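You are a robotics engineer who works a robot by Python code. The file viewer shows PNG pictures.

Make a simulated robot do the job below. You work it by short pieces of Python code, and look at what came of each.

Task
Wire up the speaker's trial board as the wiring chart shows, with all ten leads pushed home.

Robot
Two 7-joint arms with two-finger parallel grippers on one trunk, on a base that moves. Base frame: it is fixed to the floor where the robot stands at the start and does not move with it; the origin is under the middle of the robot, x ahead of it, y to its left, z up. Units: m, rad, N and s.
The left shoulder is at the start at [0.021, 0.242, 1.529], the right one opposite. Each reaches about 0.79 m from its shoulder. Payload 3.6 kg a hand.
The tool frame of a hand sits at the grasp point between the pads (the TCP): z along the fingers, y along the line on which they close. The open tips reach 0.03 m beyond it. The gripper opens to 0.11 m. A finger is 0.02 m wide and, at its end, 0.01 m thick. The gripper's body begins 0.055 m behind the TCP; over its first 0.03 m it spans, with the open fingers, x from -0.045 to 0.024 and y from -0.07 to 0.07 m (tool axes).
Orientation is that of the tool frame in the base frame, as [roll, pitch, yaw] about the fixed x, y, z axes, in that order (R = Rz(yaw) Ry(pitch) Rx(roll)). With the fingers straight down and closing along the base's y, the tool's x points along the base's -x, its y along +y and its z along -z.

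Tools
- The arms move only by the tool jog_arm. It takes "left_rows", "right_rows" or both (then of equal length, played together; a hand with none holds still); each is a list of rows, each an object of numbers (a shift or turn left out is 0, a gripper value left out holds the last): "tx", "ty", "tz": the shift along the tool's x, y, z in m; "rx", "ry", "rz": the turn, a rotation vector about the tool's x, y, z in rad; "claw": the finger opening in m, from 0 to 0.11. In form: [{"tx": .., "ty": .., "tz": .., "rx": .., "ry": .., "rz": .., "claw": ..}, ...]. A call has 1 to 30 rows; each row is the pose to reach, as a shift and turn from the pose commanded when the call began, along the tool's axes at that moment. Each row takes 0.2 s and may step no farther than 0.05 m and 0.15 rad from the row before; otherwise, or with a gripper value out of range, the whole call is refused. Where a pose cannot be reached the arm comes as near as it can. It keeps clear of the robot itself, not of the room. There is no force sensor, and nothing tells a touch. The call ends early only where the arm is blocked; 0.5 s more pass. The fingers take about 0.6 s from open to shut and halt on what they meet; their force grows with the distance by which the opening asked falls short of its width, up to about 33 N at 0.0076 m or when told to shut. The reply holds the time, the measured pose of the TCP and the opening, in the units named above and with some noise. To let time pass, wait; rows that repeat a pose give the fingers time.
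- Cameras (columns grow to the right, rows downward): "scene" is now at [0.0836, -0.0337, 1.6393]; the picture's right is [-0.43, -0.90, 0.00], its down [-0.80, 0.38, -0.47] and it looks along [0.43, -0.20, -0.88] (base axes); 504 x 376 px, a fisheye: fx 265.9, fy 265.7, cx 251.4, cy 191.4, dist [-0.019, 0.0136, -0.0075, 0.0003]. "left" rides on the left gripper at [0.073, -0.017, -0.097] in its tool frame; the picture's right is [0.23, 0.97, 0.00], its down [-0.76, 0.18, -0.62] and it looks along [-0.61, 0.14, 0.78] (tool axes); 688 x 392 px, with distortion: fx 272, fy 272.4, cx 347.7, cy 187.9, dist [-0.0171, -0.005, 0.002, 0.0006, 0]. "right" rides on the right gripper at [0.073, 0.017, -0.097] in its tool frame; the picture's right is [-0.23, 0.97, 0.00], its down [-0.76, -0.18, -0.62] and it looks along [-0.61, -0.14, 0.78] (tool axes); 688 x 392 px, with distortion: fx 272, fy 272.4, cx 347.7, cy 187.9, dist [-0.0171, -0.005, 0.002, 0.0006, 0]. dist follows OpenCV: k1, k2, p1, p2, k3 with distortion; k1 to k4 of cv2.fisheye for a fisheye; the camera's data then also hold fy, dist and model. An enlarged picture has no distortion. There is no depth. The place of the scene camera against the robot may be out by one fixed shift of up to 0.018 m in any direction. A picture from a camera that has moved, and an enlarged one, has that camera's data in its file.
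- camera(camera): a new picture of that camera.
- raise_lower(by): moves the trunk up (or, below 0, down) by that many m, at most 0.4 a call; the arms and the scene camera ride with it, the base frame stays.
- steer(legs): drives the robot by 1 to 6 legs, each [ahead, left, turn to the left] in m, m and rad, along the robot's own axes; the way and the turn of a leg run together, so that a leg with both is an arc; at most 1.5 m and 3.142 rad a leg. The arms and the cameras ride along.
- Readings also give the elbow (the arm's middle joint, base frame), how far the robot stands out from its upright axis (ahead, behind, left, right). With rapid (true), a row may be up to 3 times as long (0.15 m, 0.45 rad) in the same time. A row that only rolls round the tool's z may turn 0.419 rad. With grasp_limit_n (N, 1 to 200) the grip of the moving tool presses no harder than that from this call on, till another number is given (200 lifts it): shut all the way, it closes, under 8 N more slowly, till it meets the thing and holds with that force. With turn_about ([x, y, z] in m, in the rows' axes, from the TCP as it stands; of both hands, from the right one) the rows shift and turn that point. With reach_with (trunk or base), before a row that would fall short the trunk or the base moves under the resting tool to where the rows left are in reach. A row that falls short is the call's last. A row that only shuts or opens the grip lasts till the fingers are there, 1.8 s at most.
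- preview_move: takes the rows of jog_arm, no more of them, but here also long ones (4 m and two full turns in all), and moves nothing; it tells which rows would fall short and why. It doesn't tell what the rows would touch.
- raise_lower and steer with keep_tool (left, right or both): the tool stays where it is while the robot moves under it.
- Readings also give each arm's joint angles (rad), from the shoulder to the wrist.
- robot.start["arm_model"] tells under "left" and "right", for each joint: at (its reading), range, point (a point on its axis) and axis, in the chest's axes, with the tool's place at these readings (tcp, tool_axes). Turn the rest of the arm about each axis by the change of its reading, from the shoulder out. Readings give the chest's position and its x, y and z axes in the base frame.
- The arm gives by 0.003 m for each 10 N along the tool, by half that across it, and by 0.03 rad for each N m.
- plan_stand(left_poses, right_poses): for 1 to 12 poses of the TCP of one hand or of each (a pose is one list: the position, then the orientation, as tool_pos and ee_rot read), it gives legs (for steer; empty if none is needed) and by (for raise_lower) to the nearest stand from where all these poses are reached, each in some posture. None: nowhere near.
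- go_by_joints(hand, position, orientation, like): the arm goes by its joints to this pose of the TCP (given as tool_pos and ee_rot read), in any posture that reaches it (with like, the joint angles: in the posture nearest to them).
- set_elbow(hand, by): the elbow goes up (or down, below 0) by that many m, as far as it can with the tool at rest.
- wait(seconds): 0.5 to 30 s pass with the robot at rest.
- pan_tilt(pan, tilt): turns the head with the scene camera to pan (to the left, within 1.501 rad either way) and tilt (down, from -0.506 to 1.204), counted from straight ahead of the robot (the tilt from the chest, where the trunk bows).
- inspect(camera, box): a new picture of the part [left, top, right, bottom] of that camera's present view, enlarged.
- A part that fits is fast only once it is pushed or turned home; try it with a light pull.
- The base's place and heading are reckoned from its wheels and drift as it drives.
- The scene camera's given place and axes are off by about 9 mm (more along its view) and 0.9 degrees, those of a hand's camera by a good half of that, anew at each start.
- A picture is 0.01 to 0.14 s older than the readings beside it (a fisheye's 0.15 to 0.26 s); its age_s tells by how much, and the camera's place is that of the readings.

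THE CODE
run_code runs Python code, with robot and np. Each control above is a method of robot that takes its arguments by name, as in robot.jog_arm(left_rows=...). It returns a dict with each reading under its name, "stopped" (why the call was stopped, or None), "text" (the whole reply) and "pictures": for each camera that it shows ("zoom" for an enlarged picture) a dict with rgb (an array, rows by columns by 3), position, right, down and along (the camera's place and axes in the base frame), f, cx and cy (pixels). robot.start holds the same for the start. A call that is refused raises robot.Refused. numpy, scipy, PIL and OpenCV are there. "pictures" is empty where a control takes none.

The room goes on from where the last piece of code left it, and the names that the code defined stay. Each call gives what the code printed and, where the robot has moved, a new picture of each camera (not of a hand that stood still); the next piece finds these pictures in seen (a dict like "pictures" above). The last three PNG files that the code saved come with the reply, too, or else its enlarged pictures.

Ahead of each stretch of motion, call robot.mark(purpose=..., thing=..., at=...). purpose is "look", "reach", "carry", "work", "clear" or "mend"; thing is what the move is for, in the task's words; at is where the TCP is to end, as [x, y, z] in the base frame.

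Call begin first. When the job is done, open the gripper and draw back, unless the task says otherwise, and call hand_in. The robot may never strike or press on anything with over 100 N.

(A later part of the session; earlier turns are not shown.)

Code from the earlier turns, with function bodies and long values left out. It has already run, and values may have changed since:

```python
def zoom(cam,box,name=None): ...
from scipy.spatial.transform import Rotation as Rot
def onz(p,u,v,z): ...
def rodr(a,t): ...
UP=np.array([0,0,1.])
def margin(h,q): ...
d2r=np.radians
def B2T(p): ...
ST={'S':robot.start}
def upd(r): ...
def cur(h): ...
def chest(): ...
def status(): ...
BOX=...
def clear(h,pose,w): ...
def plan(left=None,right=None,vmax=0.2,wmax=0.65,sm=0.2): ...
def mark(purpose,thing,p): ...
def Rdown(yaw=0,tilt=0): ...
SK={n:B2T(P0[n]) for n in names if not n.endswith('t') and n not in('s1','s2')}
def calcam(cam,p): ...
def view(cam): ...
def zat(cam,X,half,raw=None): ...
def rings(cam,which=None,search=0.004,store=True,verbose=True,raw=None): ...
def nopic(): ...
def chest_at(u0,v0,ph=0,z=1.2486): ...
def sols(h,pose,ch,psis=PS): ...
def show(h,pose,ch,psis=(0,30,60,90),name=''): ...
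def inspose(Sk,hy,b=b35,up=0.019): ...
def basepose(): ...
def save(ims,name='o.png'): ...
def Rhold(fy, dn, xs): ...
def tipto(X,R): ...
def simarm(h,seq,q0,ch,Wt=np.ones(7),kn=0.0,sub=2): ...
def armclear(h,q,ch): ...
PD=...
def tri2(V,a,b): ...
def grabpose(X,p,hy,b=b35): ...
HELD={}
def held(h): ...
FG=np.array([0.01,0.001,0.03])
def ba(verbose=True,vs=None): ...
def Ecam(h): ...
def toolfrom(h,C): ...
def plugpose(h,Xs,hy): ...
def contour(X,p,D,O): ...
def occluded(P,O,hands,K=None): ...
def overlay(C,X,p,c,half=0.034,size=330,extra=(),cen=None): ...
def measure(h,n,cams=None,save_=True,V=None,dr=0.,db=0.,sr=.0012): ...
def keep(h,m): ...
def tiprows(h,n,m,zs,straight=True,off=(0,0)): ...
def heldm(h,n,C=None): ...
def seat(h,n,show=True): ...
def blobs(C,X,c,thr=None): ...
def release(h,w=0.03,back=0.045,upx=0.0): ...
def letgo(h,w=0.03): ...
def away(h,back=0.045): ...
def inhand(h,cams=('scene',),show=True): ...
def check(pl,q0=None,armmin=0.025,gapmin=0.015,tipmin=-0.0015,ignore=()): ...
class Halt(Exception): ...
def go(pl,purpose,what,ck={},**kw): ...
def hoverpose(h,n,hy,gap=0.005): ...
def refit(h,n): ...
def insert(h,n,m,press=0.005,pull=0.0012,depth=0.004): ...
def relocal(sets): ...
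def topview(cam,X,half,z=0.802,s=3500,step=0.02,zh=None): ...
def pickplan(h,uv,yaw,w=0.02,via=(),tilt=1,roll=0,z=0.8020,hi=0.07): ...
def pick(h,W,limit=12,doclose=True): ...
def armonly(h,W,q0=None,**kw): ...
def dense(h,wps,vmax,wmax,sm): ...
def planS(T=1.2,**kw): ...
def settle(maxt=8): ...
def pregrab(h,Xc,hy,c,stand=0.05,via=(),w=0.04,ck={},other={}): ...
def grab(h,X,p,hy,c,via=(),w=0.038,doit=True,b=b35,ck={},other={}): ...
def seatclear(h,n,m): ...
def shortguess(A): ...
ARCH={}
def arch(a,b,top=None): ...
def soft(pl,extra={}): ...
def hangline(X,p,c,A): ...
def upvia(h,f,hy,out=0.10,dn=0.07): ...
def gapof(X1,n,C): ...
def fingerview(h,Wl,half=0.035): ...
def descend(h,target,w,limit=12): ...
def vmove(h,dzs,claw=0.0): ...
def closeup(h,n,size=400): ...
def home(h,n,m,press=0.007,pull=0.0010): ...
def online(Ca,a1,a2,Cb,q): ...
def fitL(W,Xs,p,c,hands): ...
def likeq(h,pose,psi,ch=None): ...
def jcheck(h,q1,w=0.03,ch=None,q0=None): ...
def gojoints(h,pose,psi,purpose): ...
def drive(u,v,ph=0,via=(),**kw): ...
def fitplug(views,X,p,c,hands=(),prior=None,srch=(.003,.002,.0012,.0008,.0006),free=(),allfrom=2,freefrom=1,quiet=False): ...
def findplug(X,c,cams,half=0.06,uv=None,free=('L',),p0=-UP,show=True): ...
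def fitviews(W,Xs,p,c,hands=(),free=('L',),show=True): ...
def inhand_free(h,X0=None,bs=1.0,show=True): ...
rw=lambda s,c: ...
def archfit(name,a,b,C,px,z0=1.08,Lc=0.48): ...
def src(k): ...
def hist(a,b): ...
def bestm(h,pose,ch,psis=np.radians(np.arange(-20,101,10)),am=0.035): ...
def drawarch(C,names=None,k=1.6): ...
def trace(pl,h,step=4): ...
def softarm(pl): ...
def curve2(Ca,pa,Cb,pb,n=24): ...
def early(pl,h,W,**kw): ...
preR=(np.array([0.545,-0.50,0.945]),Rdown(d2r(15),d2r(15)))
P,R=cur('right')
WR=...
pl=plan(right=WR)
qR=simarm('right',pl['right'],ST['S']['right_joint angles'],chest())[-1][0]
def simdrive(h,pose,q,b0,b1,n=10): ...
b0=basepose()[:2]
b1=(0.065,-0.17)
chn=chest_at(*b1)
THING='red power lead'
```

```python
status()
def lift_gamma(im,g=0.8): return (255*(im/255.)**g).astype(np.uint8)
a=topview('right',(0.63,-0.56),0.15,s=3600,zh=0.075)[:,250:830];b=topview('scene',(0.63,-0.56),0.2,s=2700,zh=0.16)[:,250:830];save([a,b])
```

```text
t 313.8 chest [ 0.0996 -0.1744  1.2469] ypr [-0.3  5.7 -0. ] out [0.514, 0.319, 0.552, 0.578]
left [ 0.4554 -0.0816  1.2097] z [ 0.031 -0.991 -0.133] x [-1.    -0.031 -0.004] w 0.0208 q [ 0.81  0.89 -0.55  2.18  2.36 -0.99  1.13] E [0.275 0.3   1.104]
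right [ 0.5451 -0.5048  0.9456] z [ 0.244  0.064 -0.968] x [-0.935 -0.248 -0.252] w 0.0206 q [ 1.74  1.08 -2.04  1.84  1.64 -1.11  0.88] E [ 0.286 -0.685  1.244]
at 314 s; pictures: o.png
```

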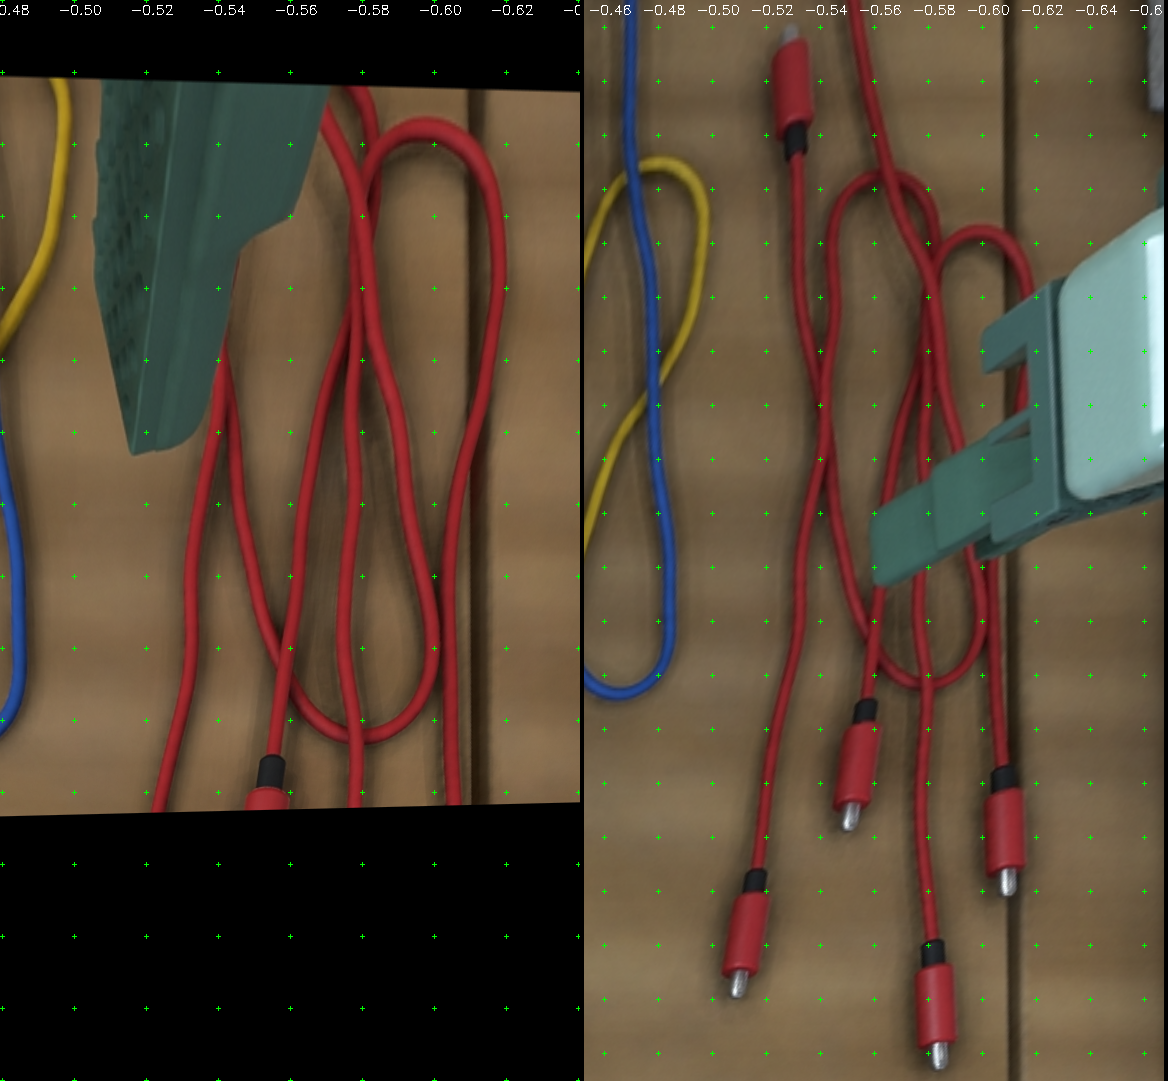

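```python
ARCH['xM-mid']=np.r_[np.linspace([0.457,-0.16,0.885],[0.44,-0.19,0.93],6),np.linspace([0.44,-0.19,0.93],[0.38,-0.33,0.9],12),np.linspace([0.38,-0.33,0.9],[0.45,-0.33,0.93],8),np.linspace([0.45,-0.33,0.93],[0.46,-0.226,0.93],10)]
Wp=pickplan('right',(0.617,-0.5315),-3,w=0.012,hi=0.025)
wait_l=inspose([0.445,0.10,0.975],d2r(158))
WL=[(np.array([0.45,0.03,1.19]),Rhold(d2r(-60),d2r(35),-1)@rodr(UP,d2r(25)),0.03),(*inspose([0.435,0.09,1.07],d2r(145)),0.04),(*wait_l,0.04)]
pl=plan(left=WL,right=[(Wp[0][0]+[-0.01,0,0.025],Wp[0][1],0.012),Wp[0]+(0.5,)]);check(pl);soft(pl);softarm(pl);trace(pl,'left',3)
```

```text
left BAD 20 rows  | arm (0.051, 'sill') margin 0.00 j4 err 0.0085 q [ 0.16  1.37 -0.35  2.51  1.2  -1.27  1.06] E [0.15 0.37 1.18]
right OK 20 rows tip:0.025/table@19 | arm (0.203, 'table') margin 0.52 j3 err 0.0000 q [ 1.5   0.68 -2.01  1.06  2.05 -1.19  0.75] E [ 0.37 -0.59  1.19]
gap 0.361
left soft {}
right soft {}
left arm soft {}
right arm soft {}
0 [ 0.46 -0.11  1.21] [ 0.81  0.89 -0.55  2.17  2.37 -1.    1.13] E [0.28 0.3  1.1 ] m0.34
3 [ 0.46 -0.07  1.2 ] [ 0.84  1.05 -0.52  2.25  2.29 -1.02  1.19] E [0.25 0.33 1.14] m0.27
6 [ 0.46 -0.01  1.18] [ 0.86  1.31 -0.48  2.36  2.14 -1.06  1.27] E [0.21 0.36 1.19] m0.16
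9 [0.45 0.03 1.15] [ 0.83  1.43 -0.48  2.41  2.06 -1.16  1.12] E [0.18 0.37 1.22] m0.10
12 [0.45 0.06 1.11] [ 0.77  1.51 -0.51  2.47  1.92 -1.22  0.89] E [0.16 0.38 1.24] m0.04
15 [0.44 0.09 1.05] [ 0.47  1.53 -0.43  2.51  1.55 -1.2   0.85] E [0.16 0.38 1.23] m0.00
18 [0.45 0.1  0.99] [ 0.18  1.38 -0.36  2.51  1.2  -1.26  1.05] E [0.15 0.37 1.18] m0.00
19 [0.45 0.1  0.99] [ 0.16  1.37 -0.35  2.51  1.2  -1.27  1.06] E [0.15 0.37 1.18] m0.00
at 314 s; pictures: none, as the robot has not moved
```

```python
wait_l=inspose([0.50,0.09,0.985],d2r(160))
show('left',wait_l,chest(),(0,15,30,45))
for psi in(15,30,45):
    q=likeq('left',wait_l,psi);print(psi,jcheck('left',q))
soft({'left':[(*wait_l,0.04)]})
```

```text
left
   psi   0 m 0.15 [0.31 0.07 0.22 2.36 2.36 2.71 1.67] E [0.21 0.1  0.95]
   psi   0 m 0.15 [ 0.31  0.07  0.22  2.36  1.53 -2.71  0.85] E [0.21 0.1  0.95]
   psi  15 m 0.12 [0.27 0.3  0.11 2.36 2.74 2.45 2.13] E [0.2  0.16 0.96]
   psi  15 m 0.15 [ 0.27  0.3   0.11  2.36  1.5  -2.45  0.88] E [0.2  0.16 0.96]
   psi  30 m 0.15 [ 0.25  0.54 -0.    2.36  1.46 -2.19  0.91] E [0.19 0.23 0.98]
   psi  45 m 0.15 [ 0.27  0.77 -0.13  2.36  1.42 -1.94  0.96] E [0.19 0.28 1.03]
left by joints: arm (0.134, 'sill') hand (0.1089, 'plug_fI') gap 0.351 q [ 0.27  0.3   0.11  2.36  1.5  -2.45  0.88] mid [ 0.47 -0.05  1.11]
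left soft {'recO-toneI': '0.025@12'}
15 True
left by joints: arm (0.134, 'sill') hand (0.1089, 'plug_fI') gap 0.355 q [ 0.25  0.54 -0.    2.36  1.46 -2.19  0.91] mid [ 0.47 -0.04  1.1 ]
left soft {'recO-toneI': '0.026@12'}
30 True
left by joints: arm (0.134, 'sill') hand (0.1089, 'plug_fI') gap 0.359 q [ 0.27  0.77 -0.13  2.36  1.42 -1.94  0.96] mid [ 0.47 -0.03  1.09]
left soft {'recO-toneI': '0.029@12'}
45 True
left soft {}
at 314 s; pictures: none, as the robot has not moved
```

```python
gojoints('left',wait_l,30,'reach')
pl=plan(right=[(Wp[0][0]+[-0.01,0,0.025],Wp[0][1],0.012),Wp[0]+(0.5,)]);go(pl,'reach',THING);status()
save([fingerview('right',Wp[1])])
```

```text
left by joints: arm (0.134, 'sill') hand (0.1089, 'plug_fI') gap 0.355 q [ 0.25  0.54 -0.    2.36  1.46 -2.19  0.91] mid [ 0.47 -0.04  1.1 ]
left soft {'recO-toneI': '0.026@12'}
right OK 9 rows tip:0.025/table@8 | arm (0.203, 'table') margin 0.52 j3 err 0.0000 q [ 1.51  0.68 -2.01  1.07  2.05 -1.19  0.75] E [ 0.37 -0.59  1.19]
gap 0.491
right end err mm [ 0.6  0.5 -1.1] deg [ 0.02 -0.32 -0.05] w 0.0126
t 317.8 chest [ 0.1001 -0.1739  1.2456] ypr [-0.3  5.7  0. ] out [0.608, 0.319, 0.566, 0.492]
left [0.4914 0.0948 1.0183] z [ 0.536 -0.196 -0.821] x [-0.774  0.276 -0.57 ] w 0.0208 q [ 0.32  0.93 -0.24  2.36  1.4  -1.77  1.  ] E [0.191 0.314 1.063]
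right [ 0.6172 -0.531   0.8539] z [ 0.023 -0.001 -1.   ] x [-0.998  0.053 -0.023] w 0.0126 q [ 1.5   0.69 -1.99  1.08  2.03 -1.19  0.76] E [ 0.37  -0.597  1.187]
at 318 s; pictures: scene, right, left, o.png
```

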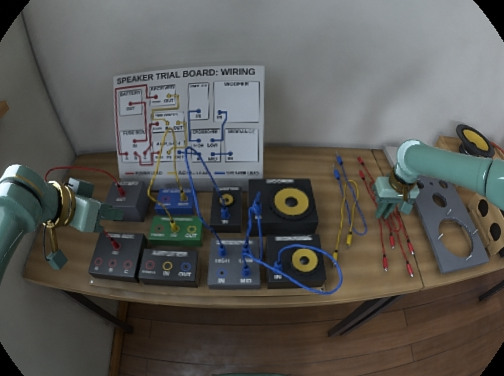

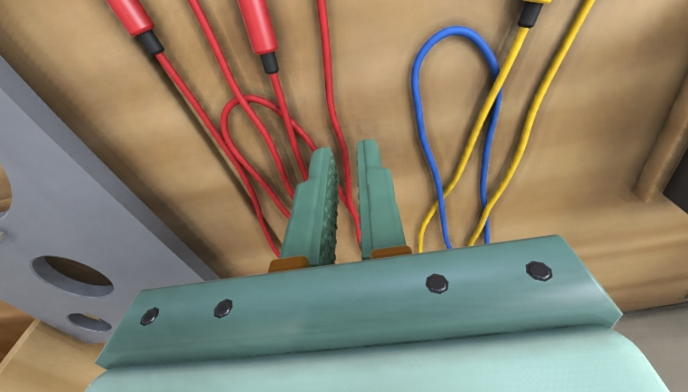

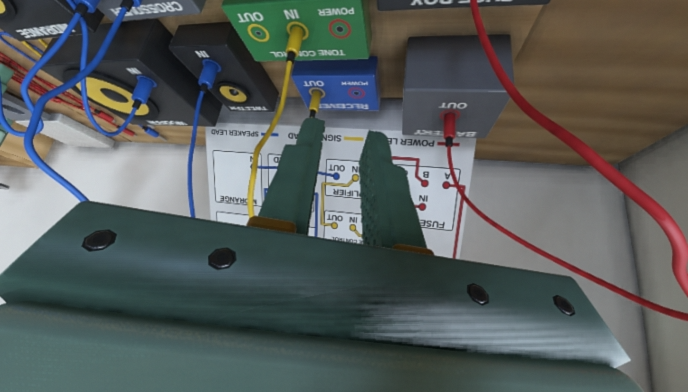

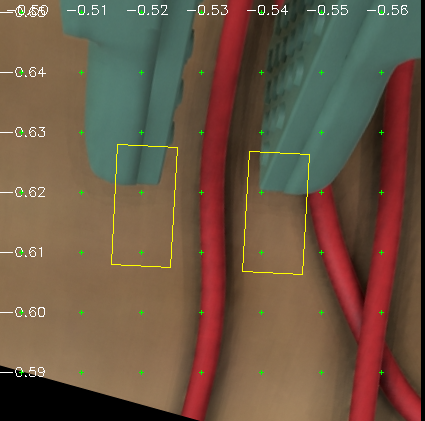

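```python
descend('right',(Wp[1][0]+[0,0.0012,0.0003],Wp[1][1]),0.009)
P,R=cur('right')
Rr=lambda fy,dn:Rhold(d2r(fy),d2r(dn),1)
W1=[(P+[-0.01,0.005,0.035],R,0,0.6),(*tipto([0.535,-0.495,0.90],Rr(85,80)),0,0.6),(*tipto([0.51,-0.475,1.02],Rr(78,55)),0,0.7)]
W2=[(*tipto([0.52,-0.45,1.25],Rr(70,20)),0),(*tipto([0.54,-0.38,1.48],Rr(68,0)),0),(*tipto([0.54,-0.15,1.54],Rr(70,0)),0),(*tipto([0.535,0.05,1.50],Rr(72,0)),0),(*tipto([0.535,0.06,1.335],Rr(72,0)),0,0.7)]
pl=planS(right=W1+W2,wmax=0.74,vmax=0.24);check(pl);trace(pl,'right',4);softarm(pl);nopic()
```

```text
right width 0.0028 t 319.6
right OK 41 rows tip:0.000/table@0 finger:0.022/table@0 | arm (0.178, 'table') margin 0.00 j5 err 0.0000 q [ 1.75  0.12 -1.37  1.65  0.81 -0.4   2.61] E [ 0.43 -0.43  1.27]
gap 0.148
0 [ 0.62 -0.53  0.8 ] [ 1.43  0.65 -1.97  0.99  2.03 -1.17  0.7 ] E [ 0.37 -0.58  1.17] m0.60
4 [ 0.6  -0.52  0.83] [ 1.52  0.76 -1.99  1.21  2.01 -1.19  0.82] E [ 0.36 -0.61  1.2 ] m0.57
8 [ 0.54 -0.5   0.91] [ 1.68  1.03 -1.97  1.63  2.09 -1.22  0.94] E [ 0.3  -0.67  1.23] m0.60
12 [ 0.52 -0.47  1.03] [ 1.79  1.31 -1.83  1.82  2.43 -1.23  0.87] E [ 0.23 -0.71  1.25] m0.44
16 [ 0.52 -0.45  1.21] [ 1.93  1.43 -1.66  1.85  2.86 -1.21  0.87] E [ 0.19 -0.72  1.26] m0.00
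20 [ 0.53 -0.4   1.39] [ 1.63  1.24 -0.92  1.78  2.81 -1.11  1.23] E [ 0.24 -0.7   1.26] m0.06
24 [ 0.54 -0.27  1.5 ] [ 1.94  0.89 -1.04  1.72  2.46 -0.84  1.54] E [ 0.32 -0.64  1.31] m0.41
28 [ 0.54 -0.09  1.52] [ 2.15  0.47 -1.3   1.6   2.06 -0.52  1.83] E [ 0.37 -0.53  1.39] m0.81
32 [0.54 0.03 1.46] [ 2.28  0.18 -1.63  1.51  1.45 -0.13  2.35] E [ 0.38 -0.44  1.42] m0.58
36 [0.53 0.06 1.36] [ 1.84  0.13 -1.39  1.63  0.89 -0.38  2.6 ] E [ 0.43 -0.43  1.3 ] m0.40
40 [0.53 0.06 1.34] [ 1.75  0.12 -1.37  1.65  0.81 -0.4   2.61] E [ 0.43 -0.43  1.27] m0.40
40 [0.53 0.06 1.34] [ 1.75  0.12 -1.37  1.65  0.81 -0.4   2.61] E [ 0.43 -0.43  1.27] m0.40
right arm soft {}
at 320 s; pictures: scene, right, n.png
```

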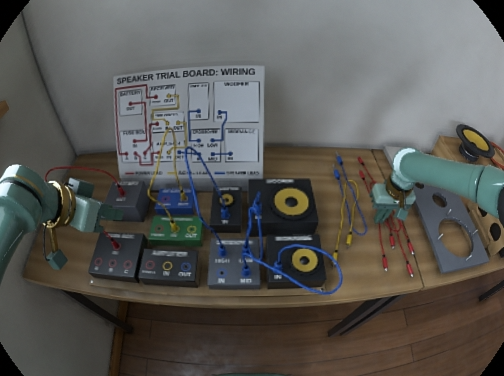

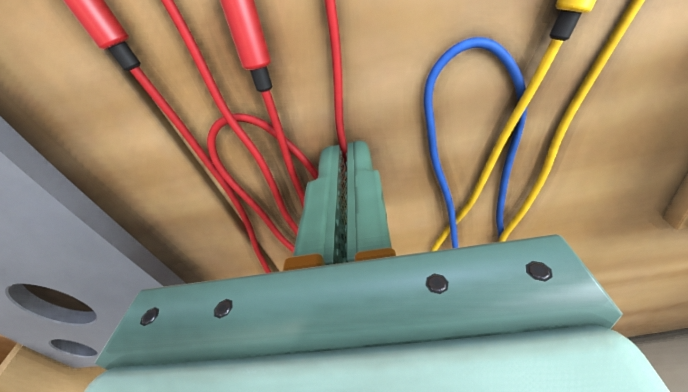

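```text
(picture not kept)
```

```python
W1=[(P+[-0.01,0.005,0.035],R,0,0.6),(*tipto([0.535,-0.495,0.90],Rr(82,80)),0,0.6),(*tipto([0.515,-0.475,1.02],Rr(68,58)),0,0.7)]
go(plan(right=W1,vmax=0.18),'carry',THING);status()
save([zoom('scene',[310,130,450,300])['rgb']])
```

```text
right OK 16 rows tip:0.001/table@0 finger:0.023/table@0 | arm (0.179, 'table') margin 0.56 j3 err 0.0000 q [ 1.83  1.33 -1.88  1.92  2.24 -1.14  1.13] E [ 0.22 -0.71  1.25]
gap 0.495
right end err mm [-1.3  0.4 -1.4] deg [-0.2  -0.04 -0.08] w 0.0033
t 323.3 chest [ 0.0999 -0.1745  1.2484] ypr [-0.3  5.6  0. ] out [0.481, 0.319, 0.565, 0.606]
left [0.4914 0.0948 1.0183] z [ 0.538 -0.198 -0.82 ] x [-0.772  0.276 -0.573] w 0.0208 q [ 0.31  0.92 -0.24  2.36  1.39 -1.77  0.99] E [0.19  0.309 1.063]
right [ 0.5081 -0.4883  1.0423] z [ 0.2    0.488 -0.85 ] x [-0.927  0.376 -0.002] w 0.0033 q [ 1.8   1.33 -1.85  1.92  2.22 -1.14  1.14] E [ 0.216 -0.715  1.25 ]
at 324 s; pictures: scene, right, o.png
```

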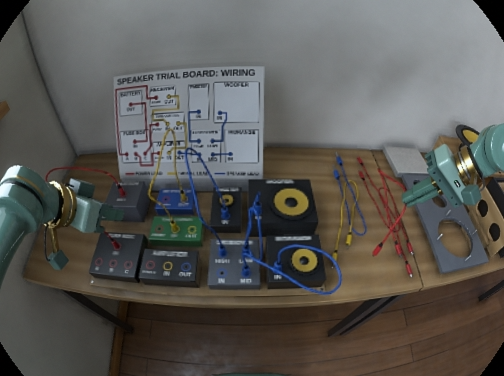

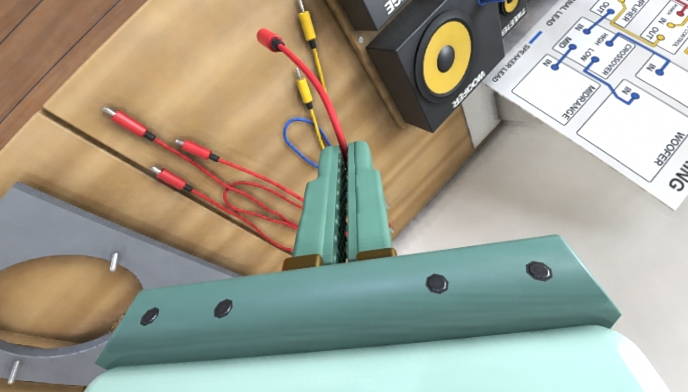

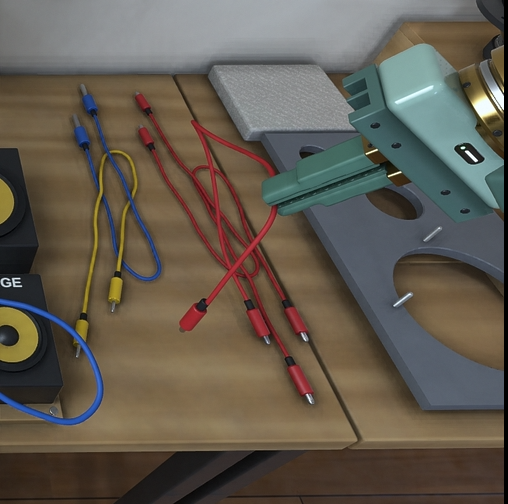

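```python
save([zoom('scene',[355,160,425,250])['rgb'],zoom('right',[140,120,320,260])['rgb']])
best_=[]
for dz in(0,-0.08,-0.15):
    qs=[(abs(s[3][2]-(ST['S']['right_elbow'][2] if 'right_elbow' in ST['S'] else 1.25)-dz),s) for s in sols('right',cur('right'),chest(),np.radians(np.arange(0,110,3))) if s[2][5]<0 and s[2][1]<1.57]
    q0=min(qs,key=lambda x:x[0])[1][2]
    for f1_,f2_,rl in[(55,55,0),(45,50,0),(55,55,-20),(60,60,-30)]:
        W2=[(*tipto([0.56,-0.46,1.25],Rr(f1_,22)@rodr(UP,d2r(rl))),0),(*tipto([0.57,-0.39,1.48],Rr(f2_,0)@rodr(UP,d2r(rl))),0),(*tipto([0.55,-0.15,1.54],Rr(66,0)@rodr(UP,d2r(rl/2))),0),(*tipto([0.535,0.05,1.50],Rr(72,0)),0),(*tipto([0.535,0.06,1.335],Rr(72,0)),0,0.7)]
        pl=planS(right=W2,wmax=0.74,vmax=0.24);sm=simarm('right',pl['right'],q0,chest())
        print(dz,f1_,f2_,rl,'m %.2f'%min(margin('right',s[0]).min() for s in sm),'q6max %.2f'%max(s[0][5] for s in sm),sm[-1][0].round(2),sm[-1][1].round(2))
```

```text
0 55 55 0 m 0.25 q6max 0.54 [ 2.41 -0.01 -2.14  1.65  2.16  0.54  1.5 ] [ 0.36 -0.39  1.45]
0 45 50 0 m 0.34 q6max 0.63 [ 2.49 -0.06 -2.22  1.65  2.11  0.63  1.6 ] [ 0.34 -0.38  1.46]
0 55 55 -20 m 0.26 q6max 0.50 [ 2.37  0.02 -2.09  1.65  2.2   0.5   1.43] [ 0.37 -0.4   1.44]
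0 60 60 -30 m 0.12 q6max 0.43 [ 2.3   0.06 -2.    1.65  2.3   0.43  1.28] [ 0.38 -0.41  1.42]
-0.08 55 55 0 m 0.40 q6max -0.67 [ 1.46  0.02 -1.05  1.65  1.05 -0.67  2.17] [ 0.43 -0.4   1.2 ]
-0.08 45 50 0 m 0.38 q6max -0.70 [ 1.43  0.   -1.02  1.65  1.06 -0.7   2.14] [ 0.42 -0.39  1.19]
-0.08 55 55 -20 m 0.40 q6max -0.68 [ 1.46  0.01 -1.05  1.65  1.05 -0.68  2.17] [ 0.43 -0.4   1.2 ]
-0.08 60 60 -30 m 0.41 q6max -0.66 [ 1.47  0.02 -1.06  1.65  1.05 -0.66  2.18] [ 0.43 -0.4   1.2 ]
-0.15 55 55 0 m 0.24 q6max -0.91 [ 1.26 -0.13 -0.81  1.65  1.1  -0.91  1.97] [ 0.41 -0.36  1.14]
-0.15 45 50 0 m 0.23 q6max -0.93 [ 1.25 -0.14 -0.8   1.65  1.11 -0.93  1.96] [ 0.41 -0.35  1.14]
-0.15 55 55 -20 m 0.22 q6max -0.95 [ 1.24 -0.16 -0.78  1.65  1.11 -0.95  1.94] [ 0.4  -0.35  1.14]
-0.15 60 60 -30 m 0.21 q6max -0.96 [ 1.23 -0.16 -0.77  1.65  1.11 -0.96  1.94] [ 0.4  -0.35  1.14]
at 328 s; pictures: o.png
```

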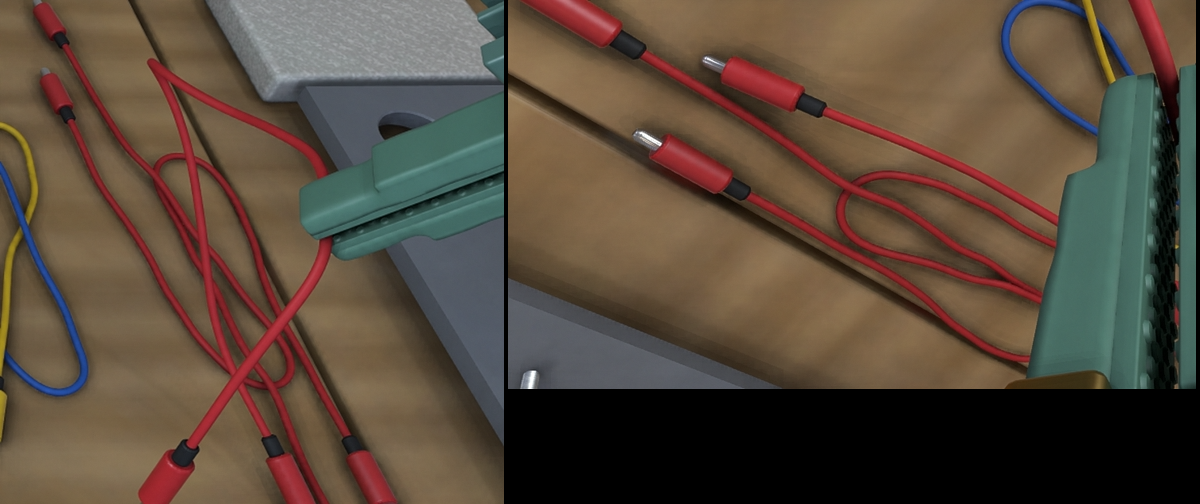

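```python
mark('carry',THING,cur('right')[0]);upd(robot.set_elbow(hand='right',by=-0.10));print(ST['S']['right_joint angles'])
W2=[(*tipto([0.56,-0.49,1.25],Rr(55,22)),0),(*tipto([0.57,-0.40,1.48],Rr(55,0)),0),(*tipto([0.55,-0.15,1.535],Rr(66,0)),0),(*tipto([0.53,0.05,1.51],Rr(72,0)),0,0.8),(*tipto([0.525,0.055,1.40],Rr(72,0)),0,0.7)]
pl=planS(right=W2,wmax=0.74,vmax=0.22);trace(pl,'right',6);go(pl,'carry',THING);upd(robot.wait(seconds=2.0));status();nopic()
```

```text
[0.745, 1.21, -0.581, 1.932, 2.122, -1.562, 1.375]
0 [ 0.51 -0.47  1.02] [ 0.75  1.21 -0.58  1.93  2.12 -1.56  1.38] E [ 0.21 -0.7   1.16] m0.58
6 [ 0.54 -0.48  1.15] [ 0.76  1.31 -0.37  1.89  2.38 -1.37  1.3 ] E [ 0.19 -0.72  1.19] m0.48
12 [ 0.57 -0.42  1.41] [ 1.31  1.06 -0.38  1.8   2.3  -1.24  1.67] E [ 0.28 -0.68  1.21] m0.56
18 [ 0.56 -0.22  1.52] [ 1.74  0.56 -0.66  1.72  1.87 -1.09  2.04] E [ 0.39 -0.57  1.28] m0.79
24 [ 0.54 -0.01  1.51] [ 1.84  0.08 -0.85  1.49  1.53 -0.91  2.13] E [ 0.42 -0.42  1.31] m0.48
30 [0.53 0.05 1.41] [ 1.63 -0.02 -0.96  1.59  1.22 -0.79  2.2 ] E [ 0.43 -0.39  1.25] m0.39
33 [0.53 0.05 1.4 ] [ 1.6  -0.01 -0.97  1.61  1.19 -0.78  2.21] E [ 0.43 -0.39  1.24] m0.39
right OK 34 rows  | arm (0.262, 'cabinet') margin 0.38 j2 err 0.0000 q [ 1.6  -0.01 -0.97  1.61  1.19 -0.78  2.21] E [ 0.43 -0.39  1.24]
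gap 0.187
right end err mm [-1.3 -1.  -1.8] deg [-0.19  0.    0.22] w 0.0033
t 340.8 chest [ 0.0994 -0.1745  1.247 ] ypr [-0.3  5.7 -0. ] out [0.475, 0.319, 0.565, 0.306]
left [0.4915 0.0951 1.0182] z [ 0.538 -0.197 -0.82 ] x [-0.772  0.276 -0.573] w 0.0208 q [ 0.31  0.92 -0.24  2.36  1.39 -1.77  0.99] E [0.195 0.311 1.063]
right [0.5152 0.0273 1.3983] z [ 0.305  0.952 -0.003] x [-0.952  0.305 -0.001] w 0.0033 q [ 1.59 -0.01 -0.96  1.62  1.19 -0.8   2.2 ] E [ 0.429 -0.391  1.235]
at 341 s; pictures: scene, right, n.png
```

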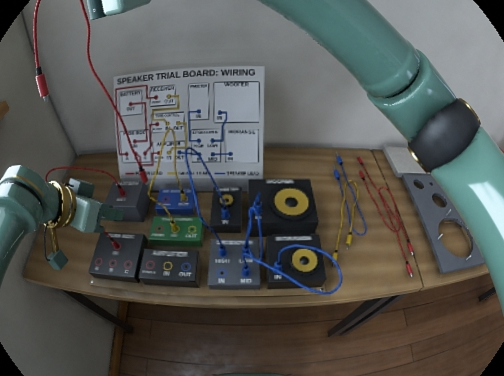

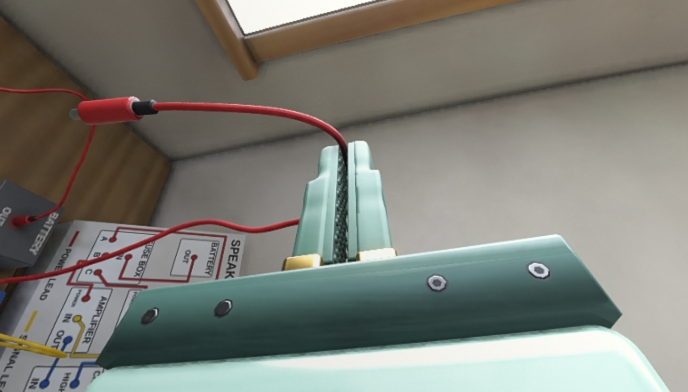

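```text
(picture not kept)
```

```python
Cs=calcam('scene',view('scene'));Cr=calcam('right',view('right'))
for z in(1.03,1.045,1.06): print(B2T(onz(Cs,144,178,z)).round(3))
Xs2,e=tri2([Cs,Cr],(42,85),(106,110));P,R=cur('right');OFF=R.T@(Xs2-P-R[:,2]*0.028);print('short',Xs2,e,OFF)
save([zoom('scene',[110,140,190,220])['rgb'],view('left')['rgb']])
```

```text
[0.562 0.032 1.03 ]
[0.548 0.024 1.045]
[0.533 0.015 1.06 ]
short [0.4743 0.0784 1.2857] 0.0006204170817755586 [ 0.0547 -0.1124  0.0085]
at 341 s; pictures: o.png
```

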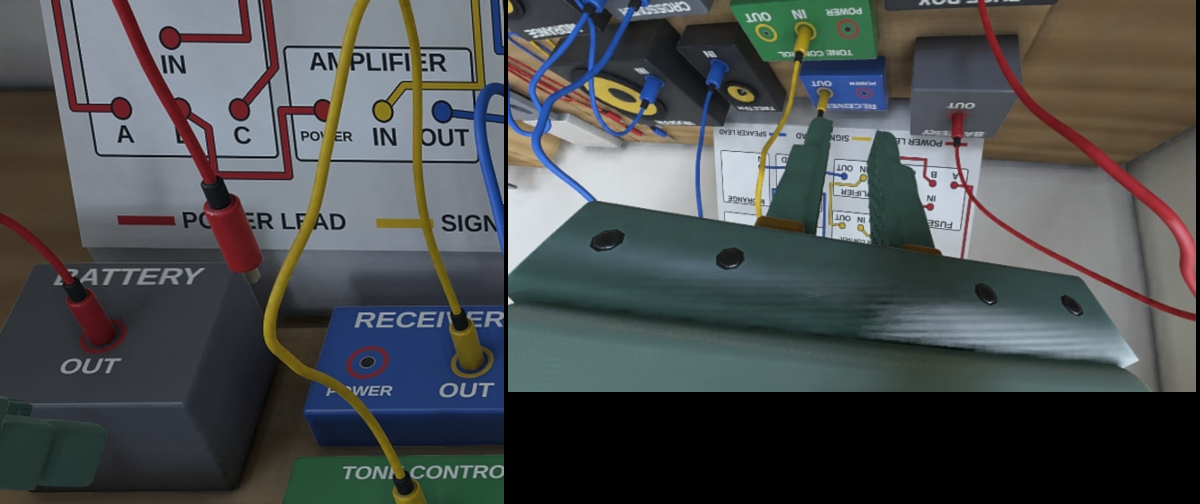

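```python
P,R=cur('right')
pl=planS(right=[(P+[-0.002,0.03,-0.015],R,0),(P+[-0.002,0.038,-0.052],R,0)],left=[(*cur('left'),0.038)],vmax=0.12)
go(pl,'carry',THING);upd(robot.wait(seconds=1.5))
f1=findplug([0.558,0.073,0.98],'r',['scene','left'],half=0.05,free=('L','rb','Lp'))
```

```text
left OK 11 rows  | arm (0.138, 'sill') margin 0.16 j4 err 0.0000 q [ 0.31  0.92 -0.24  2.35  1.38 -1.77  0.98] E [0.19 0.31 1.06]
right OK 11 rows  | arm (0.269, 'plug_mid') margin 0.30 j2 err 0.0000 q [ 1.47 -0.1  -1.02  1.58  1.02 -0.73  2.19] E [ 0.42 -0.36  1.2 ]
gap 0.127
left end err mm [ 0.3 -0.1  0.3] deg [-0.06 -0.04 -0.15] w 0.0373
right end err mm [-0.1  1.1  1.8] deg [-0.  0.  0.] w 0.0033
{'L': 27.99, 'rb': 5.86, 'Lp': 9.65}
plug [0.5624 0.0641 0.9693] [-0.027 -0.014 -1.   ] [85, 85] 0.59 ray gap 0.4 mm
at 345 s; pictures: scene, right, left, o.png
```

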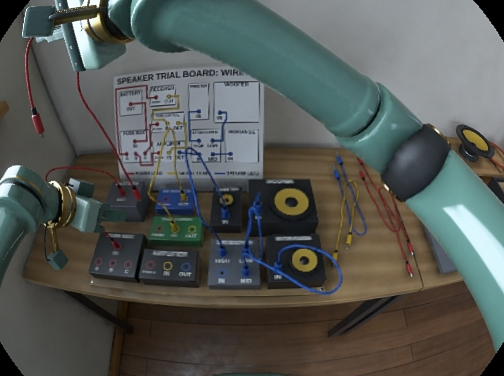

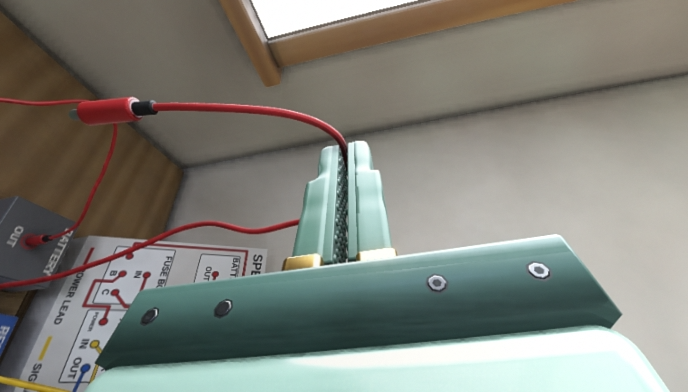

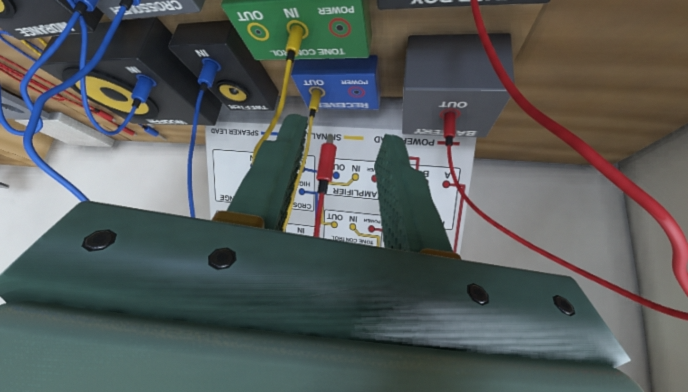

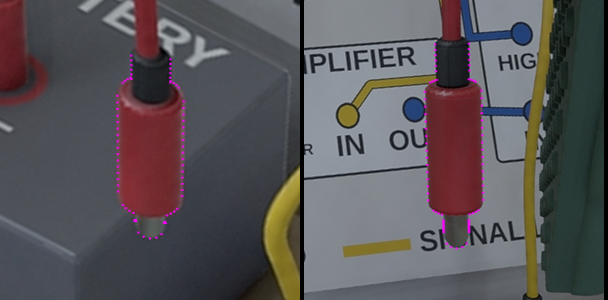

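```python
rings('left',['toneP','toneO','recP'],0.006);ba()
Zs=zoom('scene',[125,110,215,240]);Zl=zoom('left',[200,0,400,230]);save([Zs['rgb'],Zl['rgb']])
f1=findplug(f1[0]+UP*0.014,'r',['scene','left'],half=0.04,show=False)
```

```text
left {'toneP': (0.5, -2.3), 'toneO': (0.5, -2.4), 'recP': (0.6, -2.3)}
rms 0.53 fingers 0.35 [0.0098 0.0011 0.0303] {'scene': [-4.5, -4.6, 8.6, -1.9, 1.0, -1.3], 'right': [-0.5, -4.4, -3.7, 4.5, 7.8, -11.9], 'left': [3.6, 3.8, 5.5, 4.5, -6.7, -1.3]} stand [-0.2917 -0.0018  0.0029  0.     -0.0001 -0.    ]
{'L': 27.88}
plug [0.5624 0.0658 0.9692] [-0.028 -0.014 -1.   ] [85, 85] 0.65 ray gap 0.4 mm
at 345 s; pictures: o.png
```

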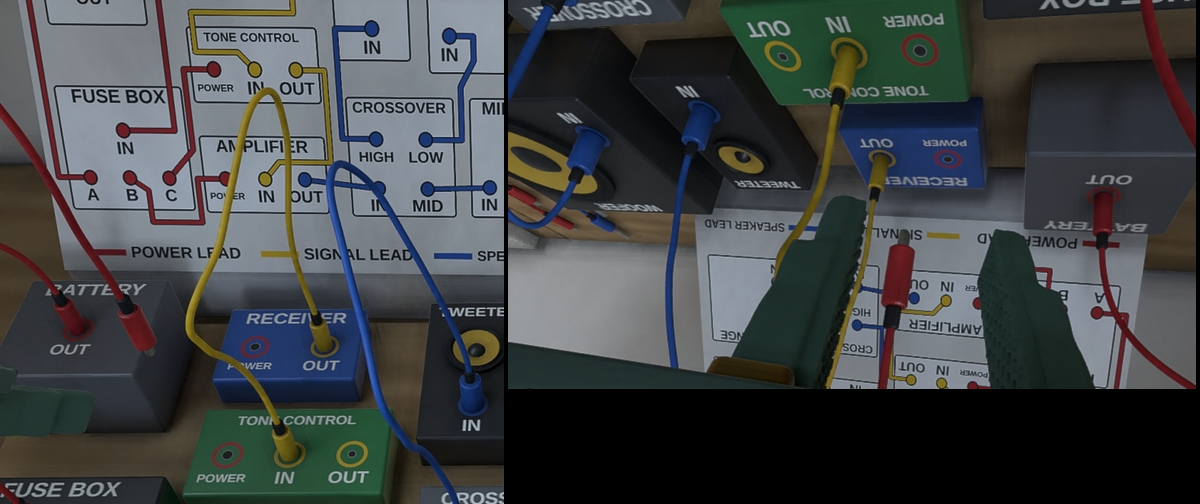

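```python
Cs2,Cl2=calcam('scene',Zs),calcam('left',Zl)
print(curve2(Cl2,[(328,105),(322,150),(308,200),(285,235),(270,265)],Cs2,[(277,420),(262,390),(235,362),(200,345),(190,322),(198,290),(222,225),(238,140)],6).round(3))
archfit('recO-toneI','recO','toneI',Cs2,[(316,315),(298,275),(290,220),(287,140),(278,100),(266,91),(250,105),(238,140),(222,225),(198,290),(190,322),(200,345),(235,362),(262,390),(277,420)])
ARCH['tw-xH_old']=ARCH['tw-xH'];Cs3=calcam('scene',view('scene'))
archfit('tw-xH','tw','xH',Cs3,[(225,206),(216,185),(200,160),(191,151),(186,155),(188,180),(194,210),(203,224),(213,231),(220,243)]);ARCH.pop('tw-xH_old')
for hy in(160,150):
    g=grabpose(*f1,d2r(hy));soft({'left':[(*g,0.034)]})
for hy in(160,165,170,175):
    ip=inspose(SK['recP'],d2r(hy));print(hy,clear('left',ip,0.024));soft({'left':[(*ip,0.024)]})
```

```text
[[0.569 0.013 0.882 0.001]
 [0.569 0.014 0.903 0.   ]
 [0.567 0.015 0.926 0.   ]
 [0.561 0.017 0.949 0.   ]
 [0.551 0.017 0.97  0.   ]
 [0.542 0.02  0.99  0.   ]]
recO-toneI [[0.669, 0.01, 0.929], [0.683, 0.002, 0.996], [0.668, -0.007, 1.059], [0.616, -0.004, 1.077], [0.569, 0.005, 1.045], [0.552, 0.03, 0.986], [0.568, 0.017, 0.932]]
tw-xH [[0.613, -0.1, 0.935], [0.619, -0.076, 0.999], [0.6, -0.061, 1.061], [0.546, -0.059, 1.08], [0.499, -0.073, 1.05], [0.487, -0.088, 0.987], [0.5, -0.104, 0.932]]
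left soft {'recO-toneI': '0.009@0'}
left soft {'recO-toneI': '0.010@0'}
160 {'tip': (0.0049, 'rec'), 'finger': (0.0176, 'plug_recO'), 'body': (0.0254, 'bat'), 'cam': (0.0431, 'amp'), 'wrist': (0.0702, 'plug_bat')}
left soft {'recO-toneI': '0.011@0'}
165 {'tip': (0.0049, 'rec'), 'finger': (0.0172, 'plug_recO'), 'body': (0.0254, 'bat'), 'cam': (0.0429, 'amp'), 'wrist': (0.0759, 'plug_bat')}
left soft {'recO-toneI': '0.006@0'}
170 {'tip': (0.0049, 'rec'), 'finger': (0.0169, 'plug_recO'), 'body': (0.0254, 'bat'), 'cam': (0.0374, 'plug_toneI'), 'wrist': (0.0745, 'plug_toneI')}
left soft {'recO-toneI': '0.004@0'}
175 {'tip': (0.0049, 'rec'), 'finger': (0.0169, 'plug_recO'), 'body': (0.0256, 'bat'), 'cam': (0.0312, 'plug_toneI'), 'wrist': (0.0718, 'plug_toneI')}
left soft {'recO-toneI': '0.006@0'}
at 345 s; pictures: none, as the robot has not moved
```

```python
A_=ARCH['recO-toneI'];A_[36:,1]=np.minimum(A_[36:,1],0.021)
PD['r'].update(L=0.028,Lp=0.0098,rb=0.0059)
grab('left',*f1,d2r(158),'r',w=0.034);Xt,pt=inhand_free('left');print(HELD['left'])
```

```text
left OK 10 rows  | arm (0.136, 'sill') margin 0.17 j4 err 0.0000 q [ 0.54  0.74 -0.39  2.1   1.36 -1.81  0.88] E [0.25 0.27 1.04]
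gap 0.101
left end err mm [-1.4  0.   0.6] deg [ 0.21  0.11 -0.18] w 0.0104
{'L': 30.5, 'Lp': 9.76}
in hand [0.01   0.0002 0.0404] [0.573 0.006 0.82 ] [51] 0.71 tip corner above shoulder 8.5 mm
{'X': array([0.011, 0.   , 0.036]), 'p': array([0.5736, 0.    , 0.8192]), 'c': 'r'}
at 348 s; pictures: scene, left, o.png
```

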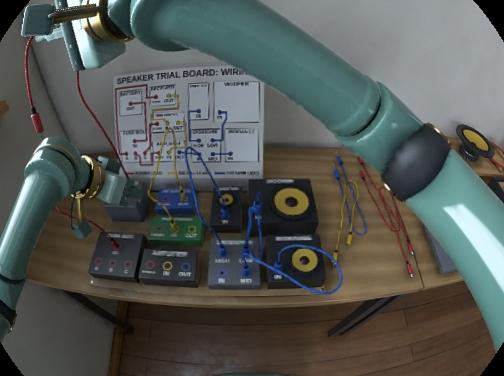

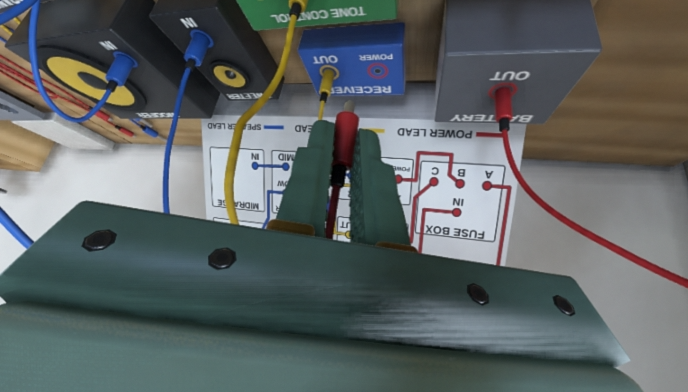

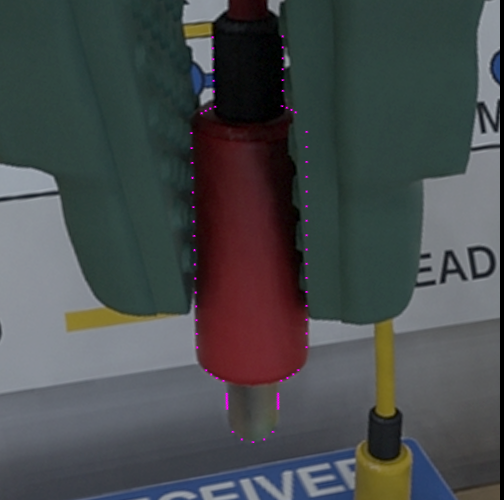

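```python
Xh,ph=held('left');Vv=[calcam(c,zat(c,Xh,0.036)) for c in('left','scene')]
P,R=toolfrom('left',Vv[0]);w=ST['S']['left_grip_width'];print((P-cur('left')[0])*1000)
X_,p_,n_,e_=fitplug(Vv,P+R@Xt,R@pt,'r',[((P,R),w)],free=('L',),srch=(.002,.0012,.001,.0007,.0005),allfrom=0);print(R.T@(X_-P),R.T@p_,n_,e_,X_,f1[0])
save([overlay(C,X_,p_,'r',half=0.028,size=500) for C in Vv])
```

```text
[-1.3239 -0.4304  0.2981]
{'L': 28.67}
[0.0107 0.     0.0381] [0.5387 0.0113 0.8424] [51, 19] 0.6994493891478936 [0.5617 0.0648 0.9682] [0.5624 0.0658 0.9692]
at 348 s; pictures: o.png
```

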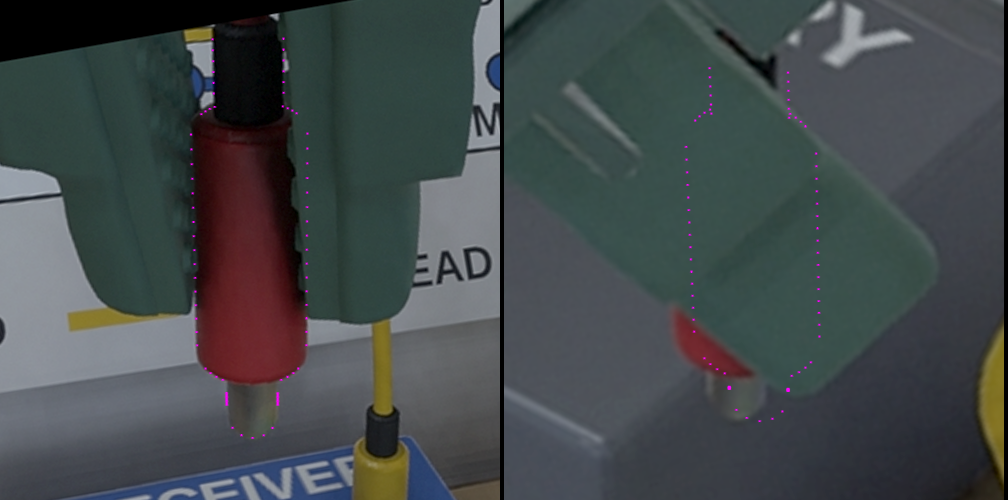

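```python
def fingerpts(P,R,w,sy):
    return np.array([[FG[0],sy*(w/2+FG[1]+0.009),0.008],[FG[0],sy*(w/2+FG[1]+0.009),FG[2]],[-FG[0],sy*(w/2+FG[1]+0.009),FG[2]],[-FG[0],sy*(w/2+FG[1]),FG[2]],[-FG[0],sy*(w/2+FG[1]),-0.01]])@R.T+P
ex=[(x,(255,255,0)) for sy in(1,) for x in fingerpts(P,R,w,sy)]+[(x,(0,255,255)) for x in fingerpts(P,R,w,-1)]
print(FG,R[:,1]);save([overlay(C,X_,p_,'r',half=0.028,size=600,extra=ex) for C in Vv]);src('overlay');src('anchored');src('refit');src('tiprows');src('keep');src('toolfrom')
```

```text
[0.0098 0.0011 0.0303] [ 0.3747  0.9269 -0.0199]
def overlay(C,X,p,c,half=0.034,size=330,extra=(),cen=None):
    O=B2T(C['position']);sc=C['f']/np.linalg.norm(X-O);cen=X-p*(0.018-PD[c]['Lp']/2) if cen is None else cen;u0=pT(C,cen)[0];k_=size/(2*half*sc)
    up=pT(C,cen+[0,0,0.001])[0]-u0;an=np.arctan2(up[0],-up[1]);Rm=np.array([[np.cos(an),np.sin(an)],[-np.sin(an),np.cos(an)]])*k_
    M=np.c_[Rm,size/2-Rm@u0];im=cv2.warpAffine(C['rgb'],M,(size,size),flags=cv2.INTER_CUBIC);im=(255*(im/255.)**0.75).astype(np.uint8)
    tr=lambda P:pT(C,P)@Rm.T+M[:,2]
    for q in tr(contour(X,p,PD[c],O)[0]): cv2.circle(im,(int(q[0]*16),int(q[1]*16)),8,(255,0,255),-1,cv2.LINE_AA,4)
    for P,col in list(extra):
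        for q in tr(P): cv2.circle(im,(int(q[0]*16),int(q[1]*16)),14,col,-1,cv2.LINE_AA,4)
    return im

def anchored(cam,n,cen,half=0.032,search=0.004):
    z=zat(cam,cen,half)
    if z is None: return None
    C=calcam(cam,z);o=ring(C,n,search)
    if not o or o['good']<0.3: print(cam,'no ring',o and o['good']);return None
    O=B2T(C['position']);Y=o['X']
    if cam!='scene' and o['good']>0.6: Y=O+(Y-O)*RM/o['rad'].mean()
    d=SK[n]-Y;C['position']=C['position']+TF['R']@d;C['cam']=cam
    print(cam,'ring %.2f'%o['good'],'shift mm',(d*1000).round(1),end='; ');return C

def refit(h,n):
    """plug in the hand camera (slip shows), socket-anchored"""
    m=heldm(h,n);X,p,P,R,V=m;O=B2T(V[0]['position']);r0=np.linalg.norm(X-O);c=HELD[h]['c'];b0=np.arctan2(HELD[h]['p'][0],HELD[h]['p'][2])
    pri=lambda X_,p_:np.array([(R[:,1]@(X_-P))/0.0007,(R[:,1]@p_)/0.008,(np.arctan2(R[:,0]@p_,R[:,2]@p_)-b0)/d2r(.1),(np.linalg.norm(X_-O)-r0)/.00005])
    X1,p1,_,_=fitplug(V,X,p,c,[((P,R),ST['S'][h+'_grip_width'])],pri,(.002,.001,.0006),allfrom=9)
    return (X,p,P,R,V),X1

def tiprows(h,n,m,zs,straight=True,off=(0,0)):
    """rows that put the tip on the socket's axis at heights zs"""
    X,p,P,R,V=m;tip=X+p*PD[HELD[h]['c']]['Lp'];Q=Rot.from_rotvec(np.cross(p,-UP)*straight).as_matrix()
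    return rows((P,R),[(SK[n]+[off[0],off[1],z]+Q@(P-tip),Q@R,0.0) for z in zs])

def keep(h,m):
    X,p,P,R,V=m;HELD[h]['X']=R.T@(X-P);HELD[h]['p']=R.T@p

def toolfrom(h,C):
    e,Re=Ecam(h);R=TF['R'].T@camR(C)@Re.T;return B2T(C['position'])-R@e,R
at 348 s; pictures: o.png
```

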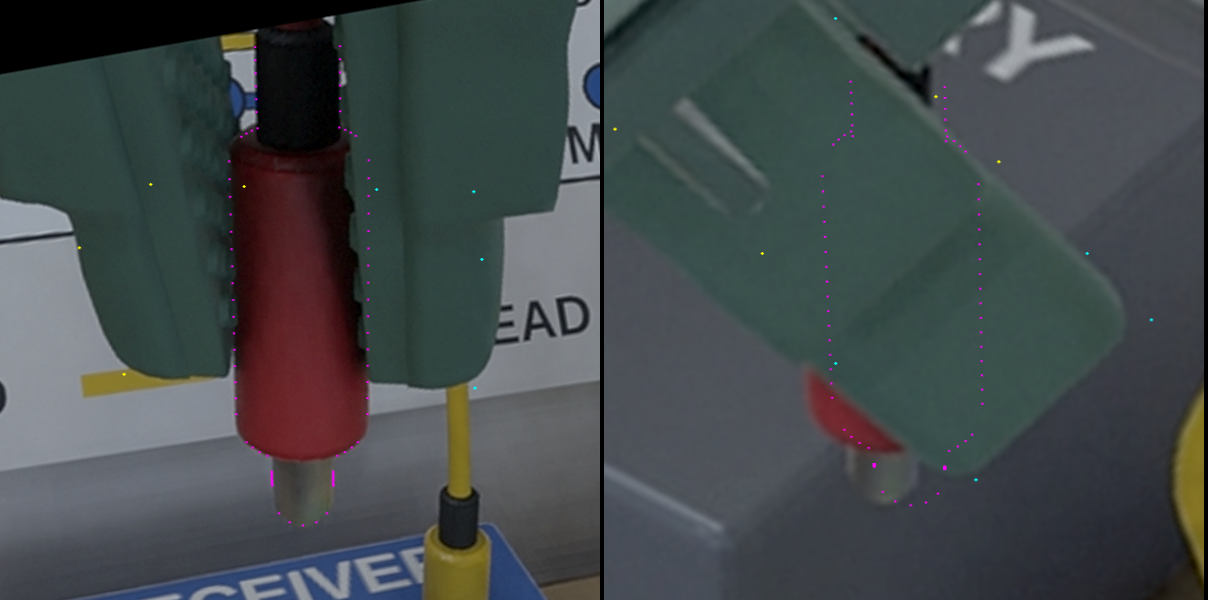

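```python
HELD['left'].update(X=np.array([0.0112,0,0.0378]),p=np.array([np.sin(d2r(34)),0.006,np.cos(d2r(34))]))
hv=hoverpose('left','recP',d2r(160))
pl=plan(right=[(*tipto([0.61,0.085,1.29],Rr(70,3)),0),(*tipto([0.668,0.068,1.215],Rr(68,5)),0)],left=[(hv[0]+[-0.04,0.01,0.055],hv[1],0),(hv[0]+[-0.003,0,0.012],hv[1],0),(*hv,0,0.5)],vmax=0.15);soft(pl);softarm(pl)
go(pl,'carry',THING+' to RECEIVER POWER');status()
m=measure('left','recP',['left','scene','right']);seatclear('left','recP',m)
```

```text
left soft {'recO-toneI': '0.005@4'}
right soft {}
left arm soft {'bat-fI': '0.028@11'}
right arm soft {}
left OK 12 rows tip:0.022/rec@11 finger:0.027/plug_recO@11 body:0.031/plug_bat@11 | arm (0.112, 'plug_fI') margin 0.41 j4 err 0.0000 q [ 0.62  0.48 -0.49  1.52  1.02 -1.42  0.47] E [0.28 0.2  1.01]
right OK 12 rows  | arm (0.245, 'plug_mid') margin 0.29 j2 err 0.0000 q [ 1.4  -0.09 -1.12  1.06  1.64 -0.44  1.25] E [ 0.42 -0.36  1.17]
gap 0.101
left end err mm [-0.1  0.5  2.6] deg [ 0.12 -0.2   0.24] w 0.0104
right end err mm [ 1.2 -0.1  0.9] deg [ 0.39 -0.28 -0.34] w 0.0033
t 351.2 chest [ 0.0998 -0.1738  1.2471] ypr [-0.3  5.7 -0. ] out [0.616, 0.319, 0.451, 0.3]
left [0.6528 0.062  0.8972] z [ 0.527 -0.194 -0.828] x [-0.778  0.281 -0.561] w 0.0104 q [ 0.62  0.49 -0.5   1.53  1.01 -1.41  0.49] E [0.283 0.199 1.014]
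right [0.6588 0.042  1.2184] z [ 0.379  0.922 -0.079] x [-0.925  0.38  -0.002] w 0.0033 q [ 1.4  -0.09 -1.13  1.07  1.63 -0.43  1.26] E [ 0.415 -0.362  1.173]
left ring 0.93 shift mm [-1.4  0.8 -0.5]; scene ring 0.79 shift mm [-0.4 -0.3  0. ]; 
 hand only tip [-1.03  1.31  7.06] | all tip [-1.87  1.45  7.52] shoulder [-1.83  1.45 17.32] p [-0.004 -0.    -1.   ] [48, 14] 0.79 inhand [ 0.0113 -0.0003  0.0369] b 34.4
at home: {'tip': (0.007, 'rec'), 'finger': (0.0153, 'plug_recO'), 'body': (0.0283, 'bat'), 'cam': (0.0467, 'amp'), 'wrist': (0.0721, 'plug_bat')}
at 351 s; pictures: scene, right, left, o.png
```

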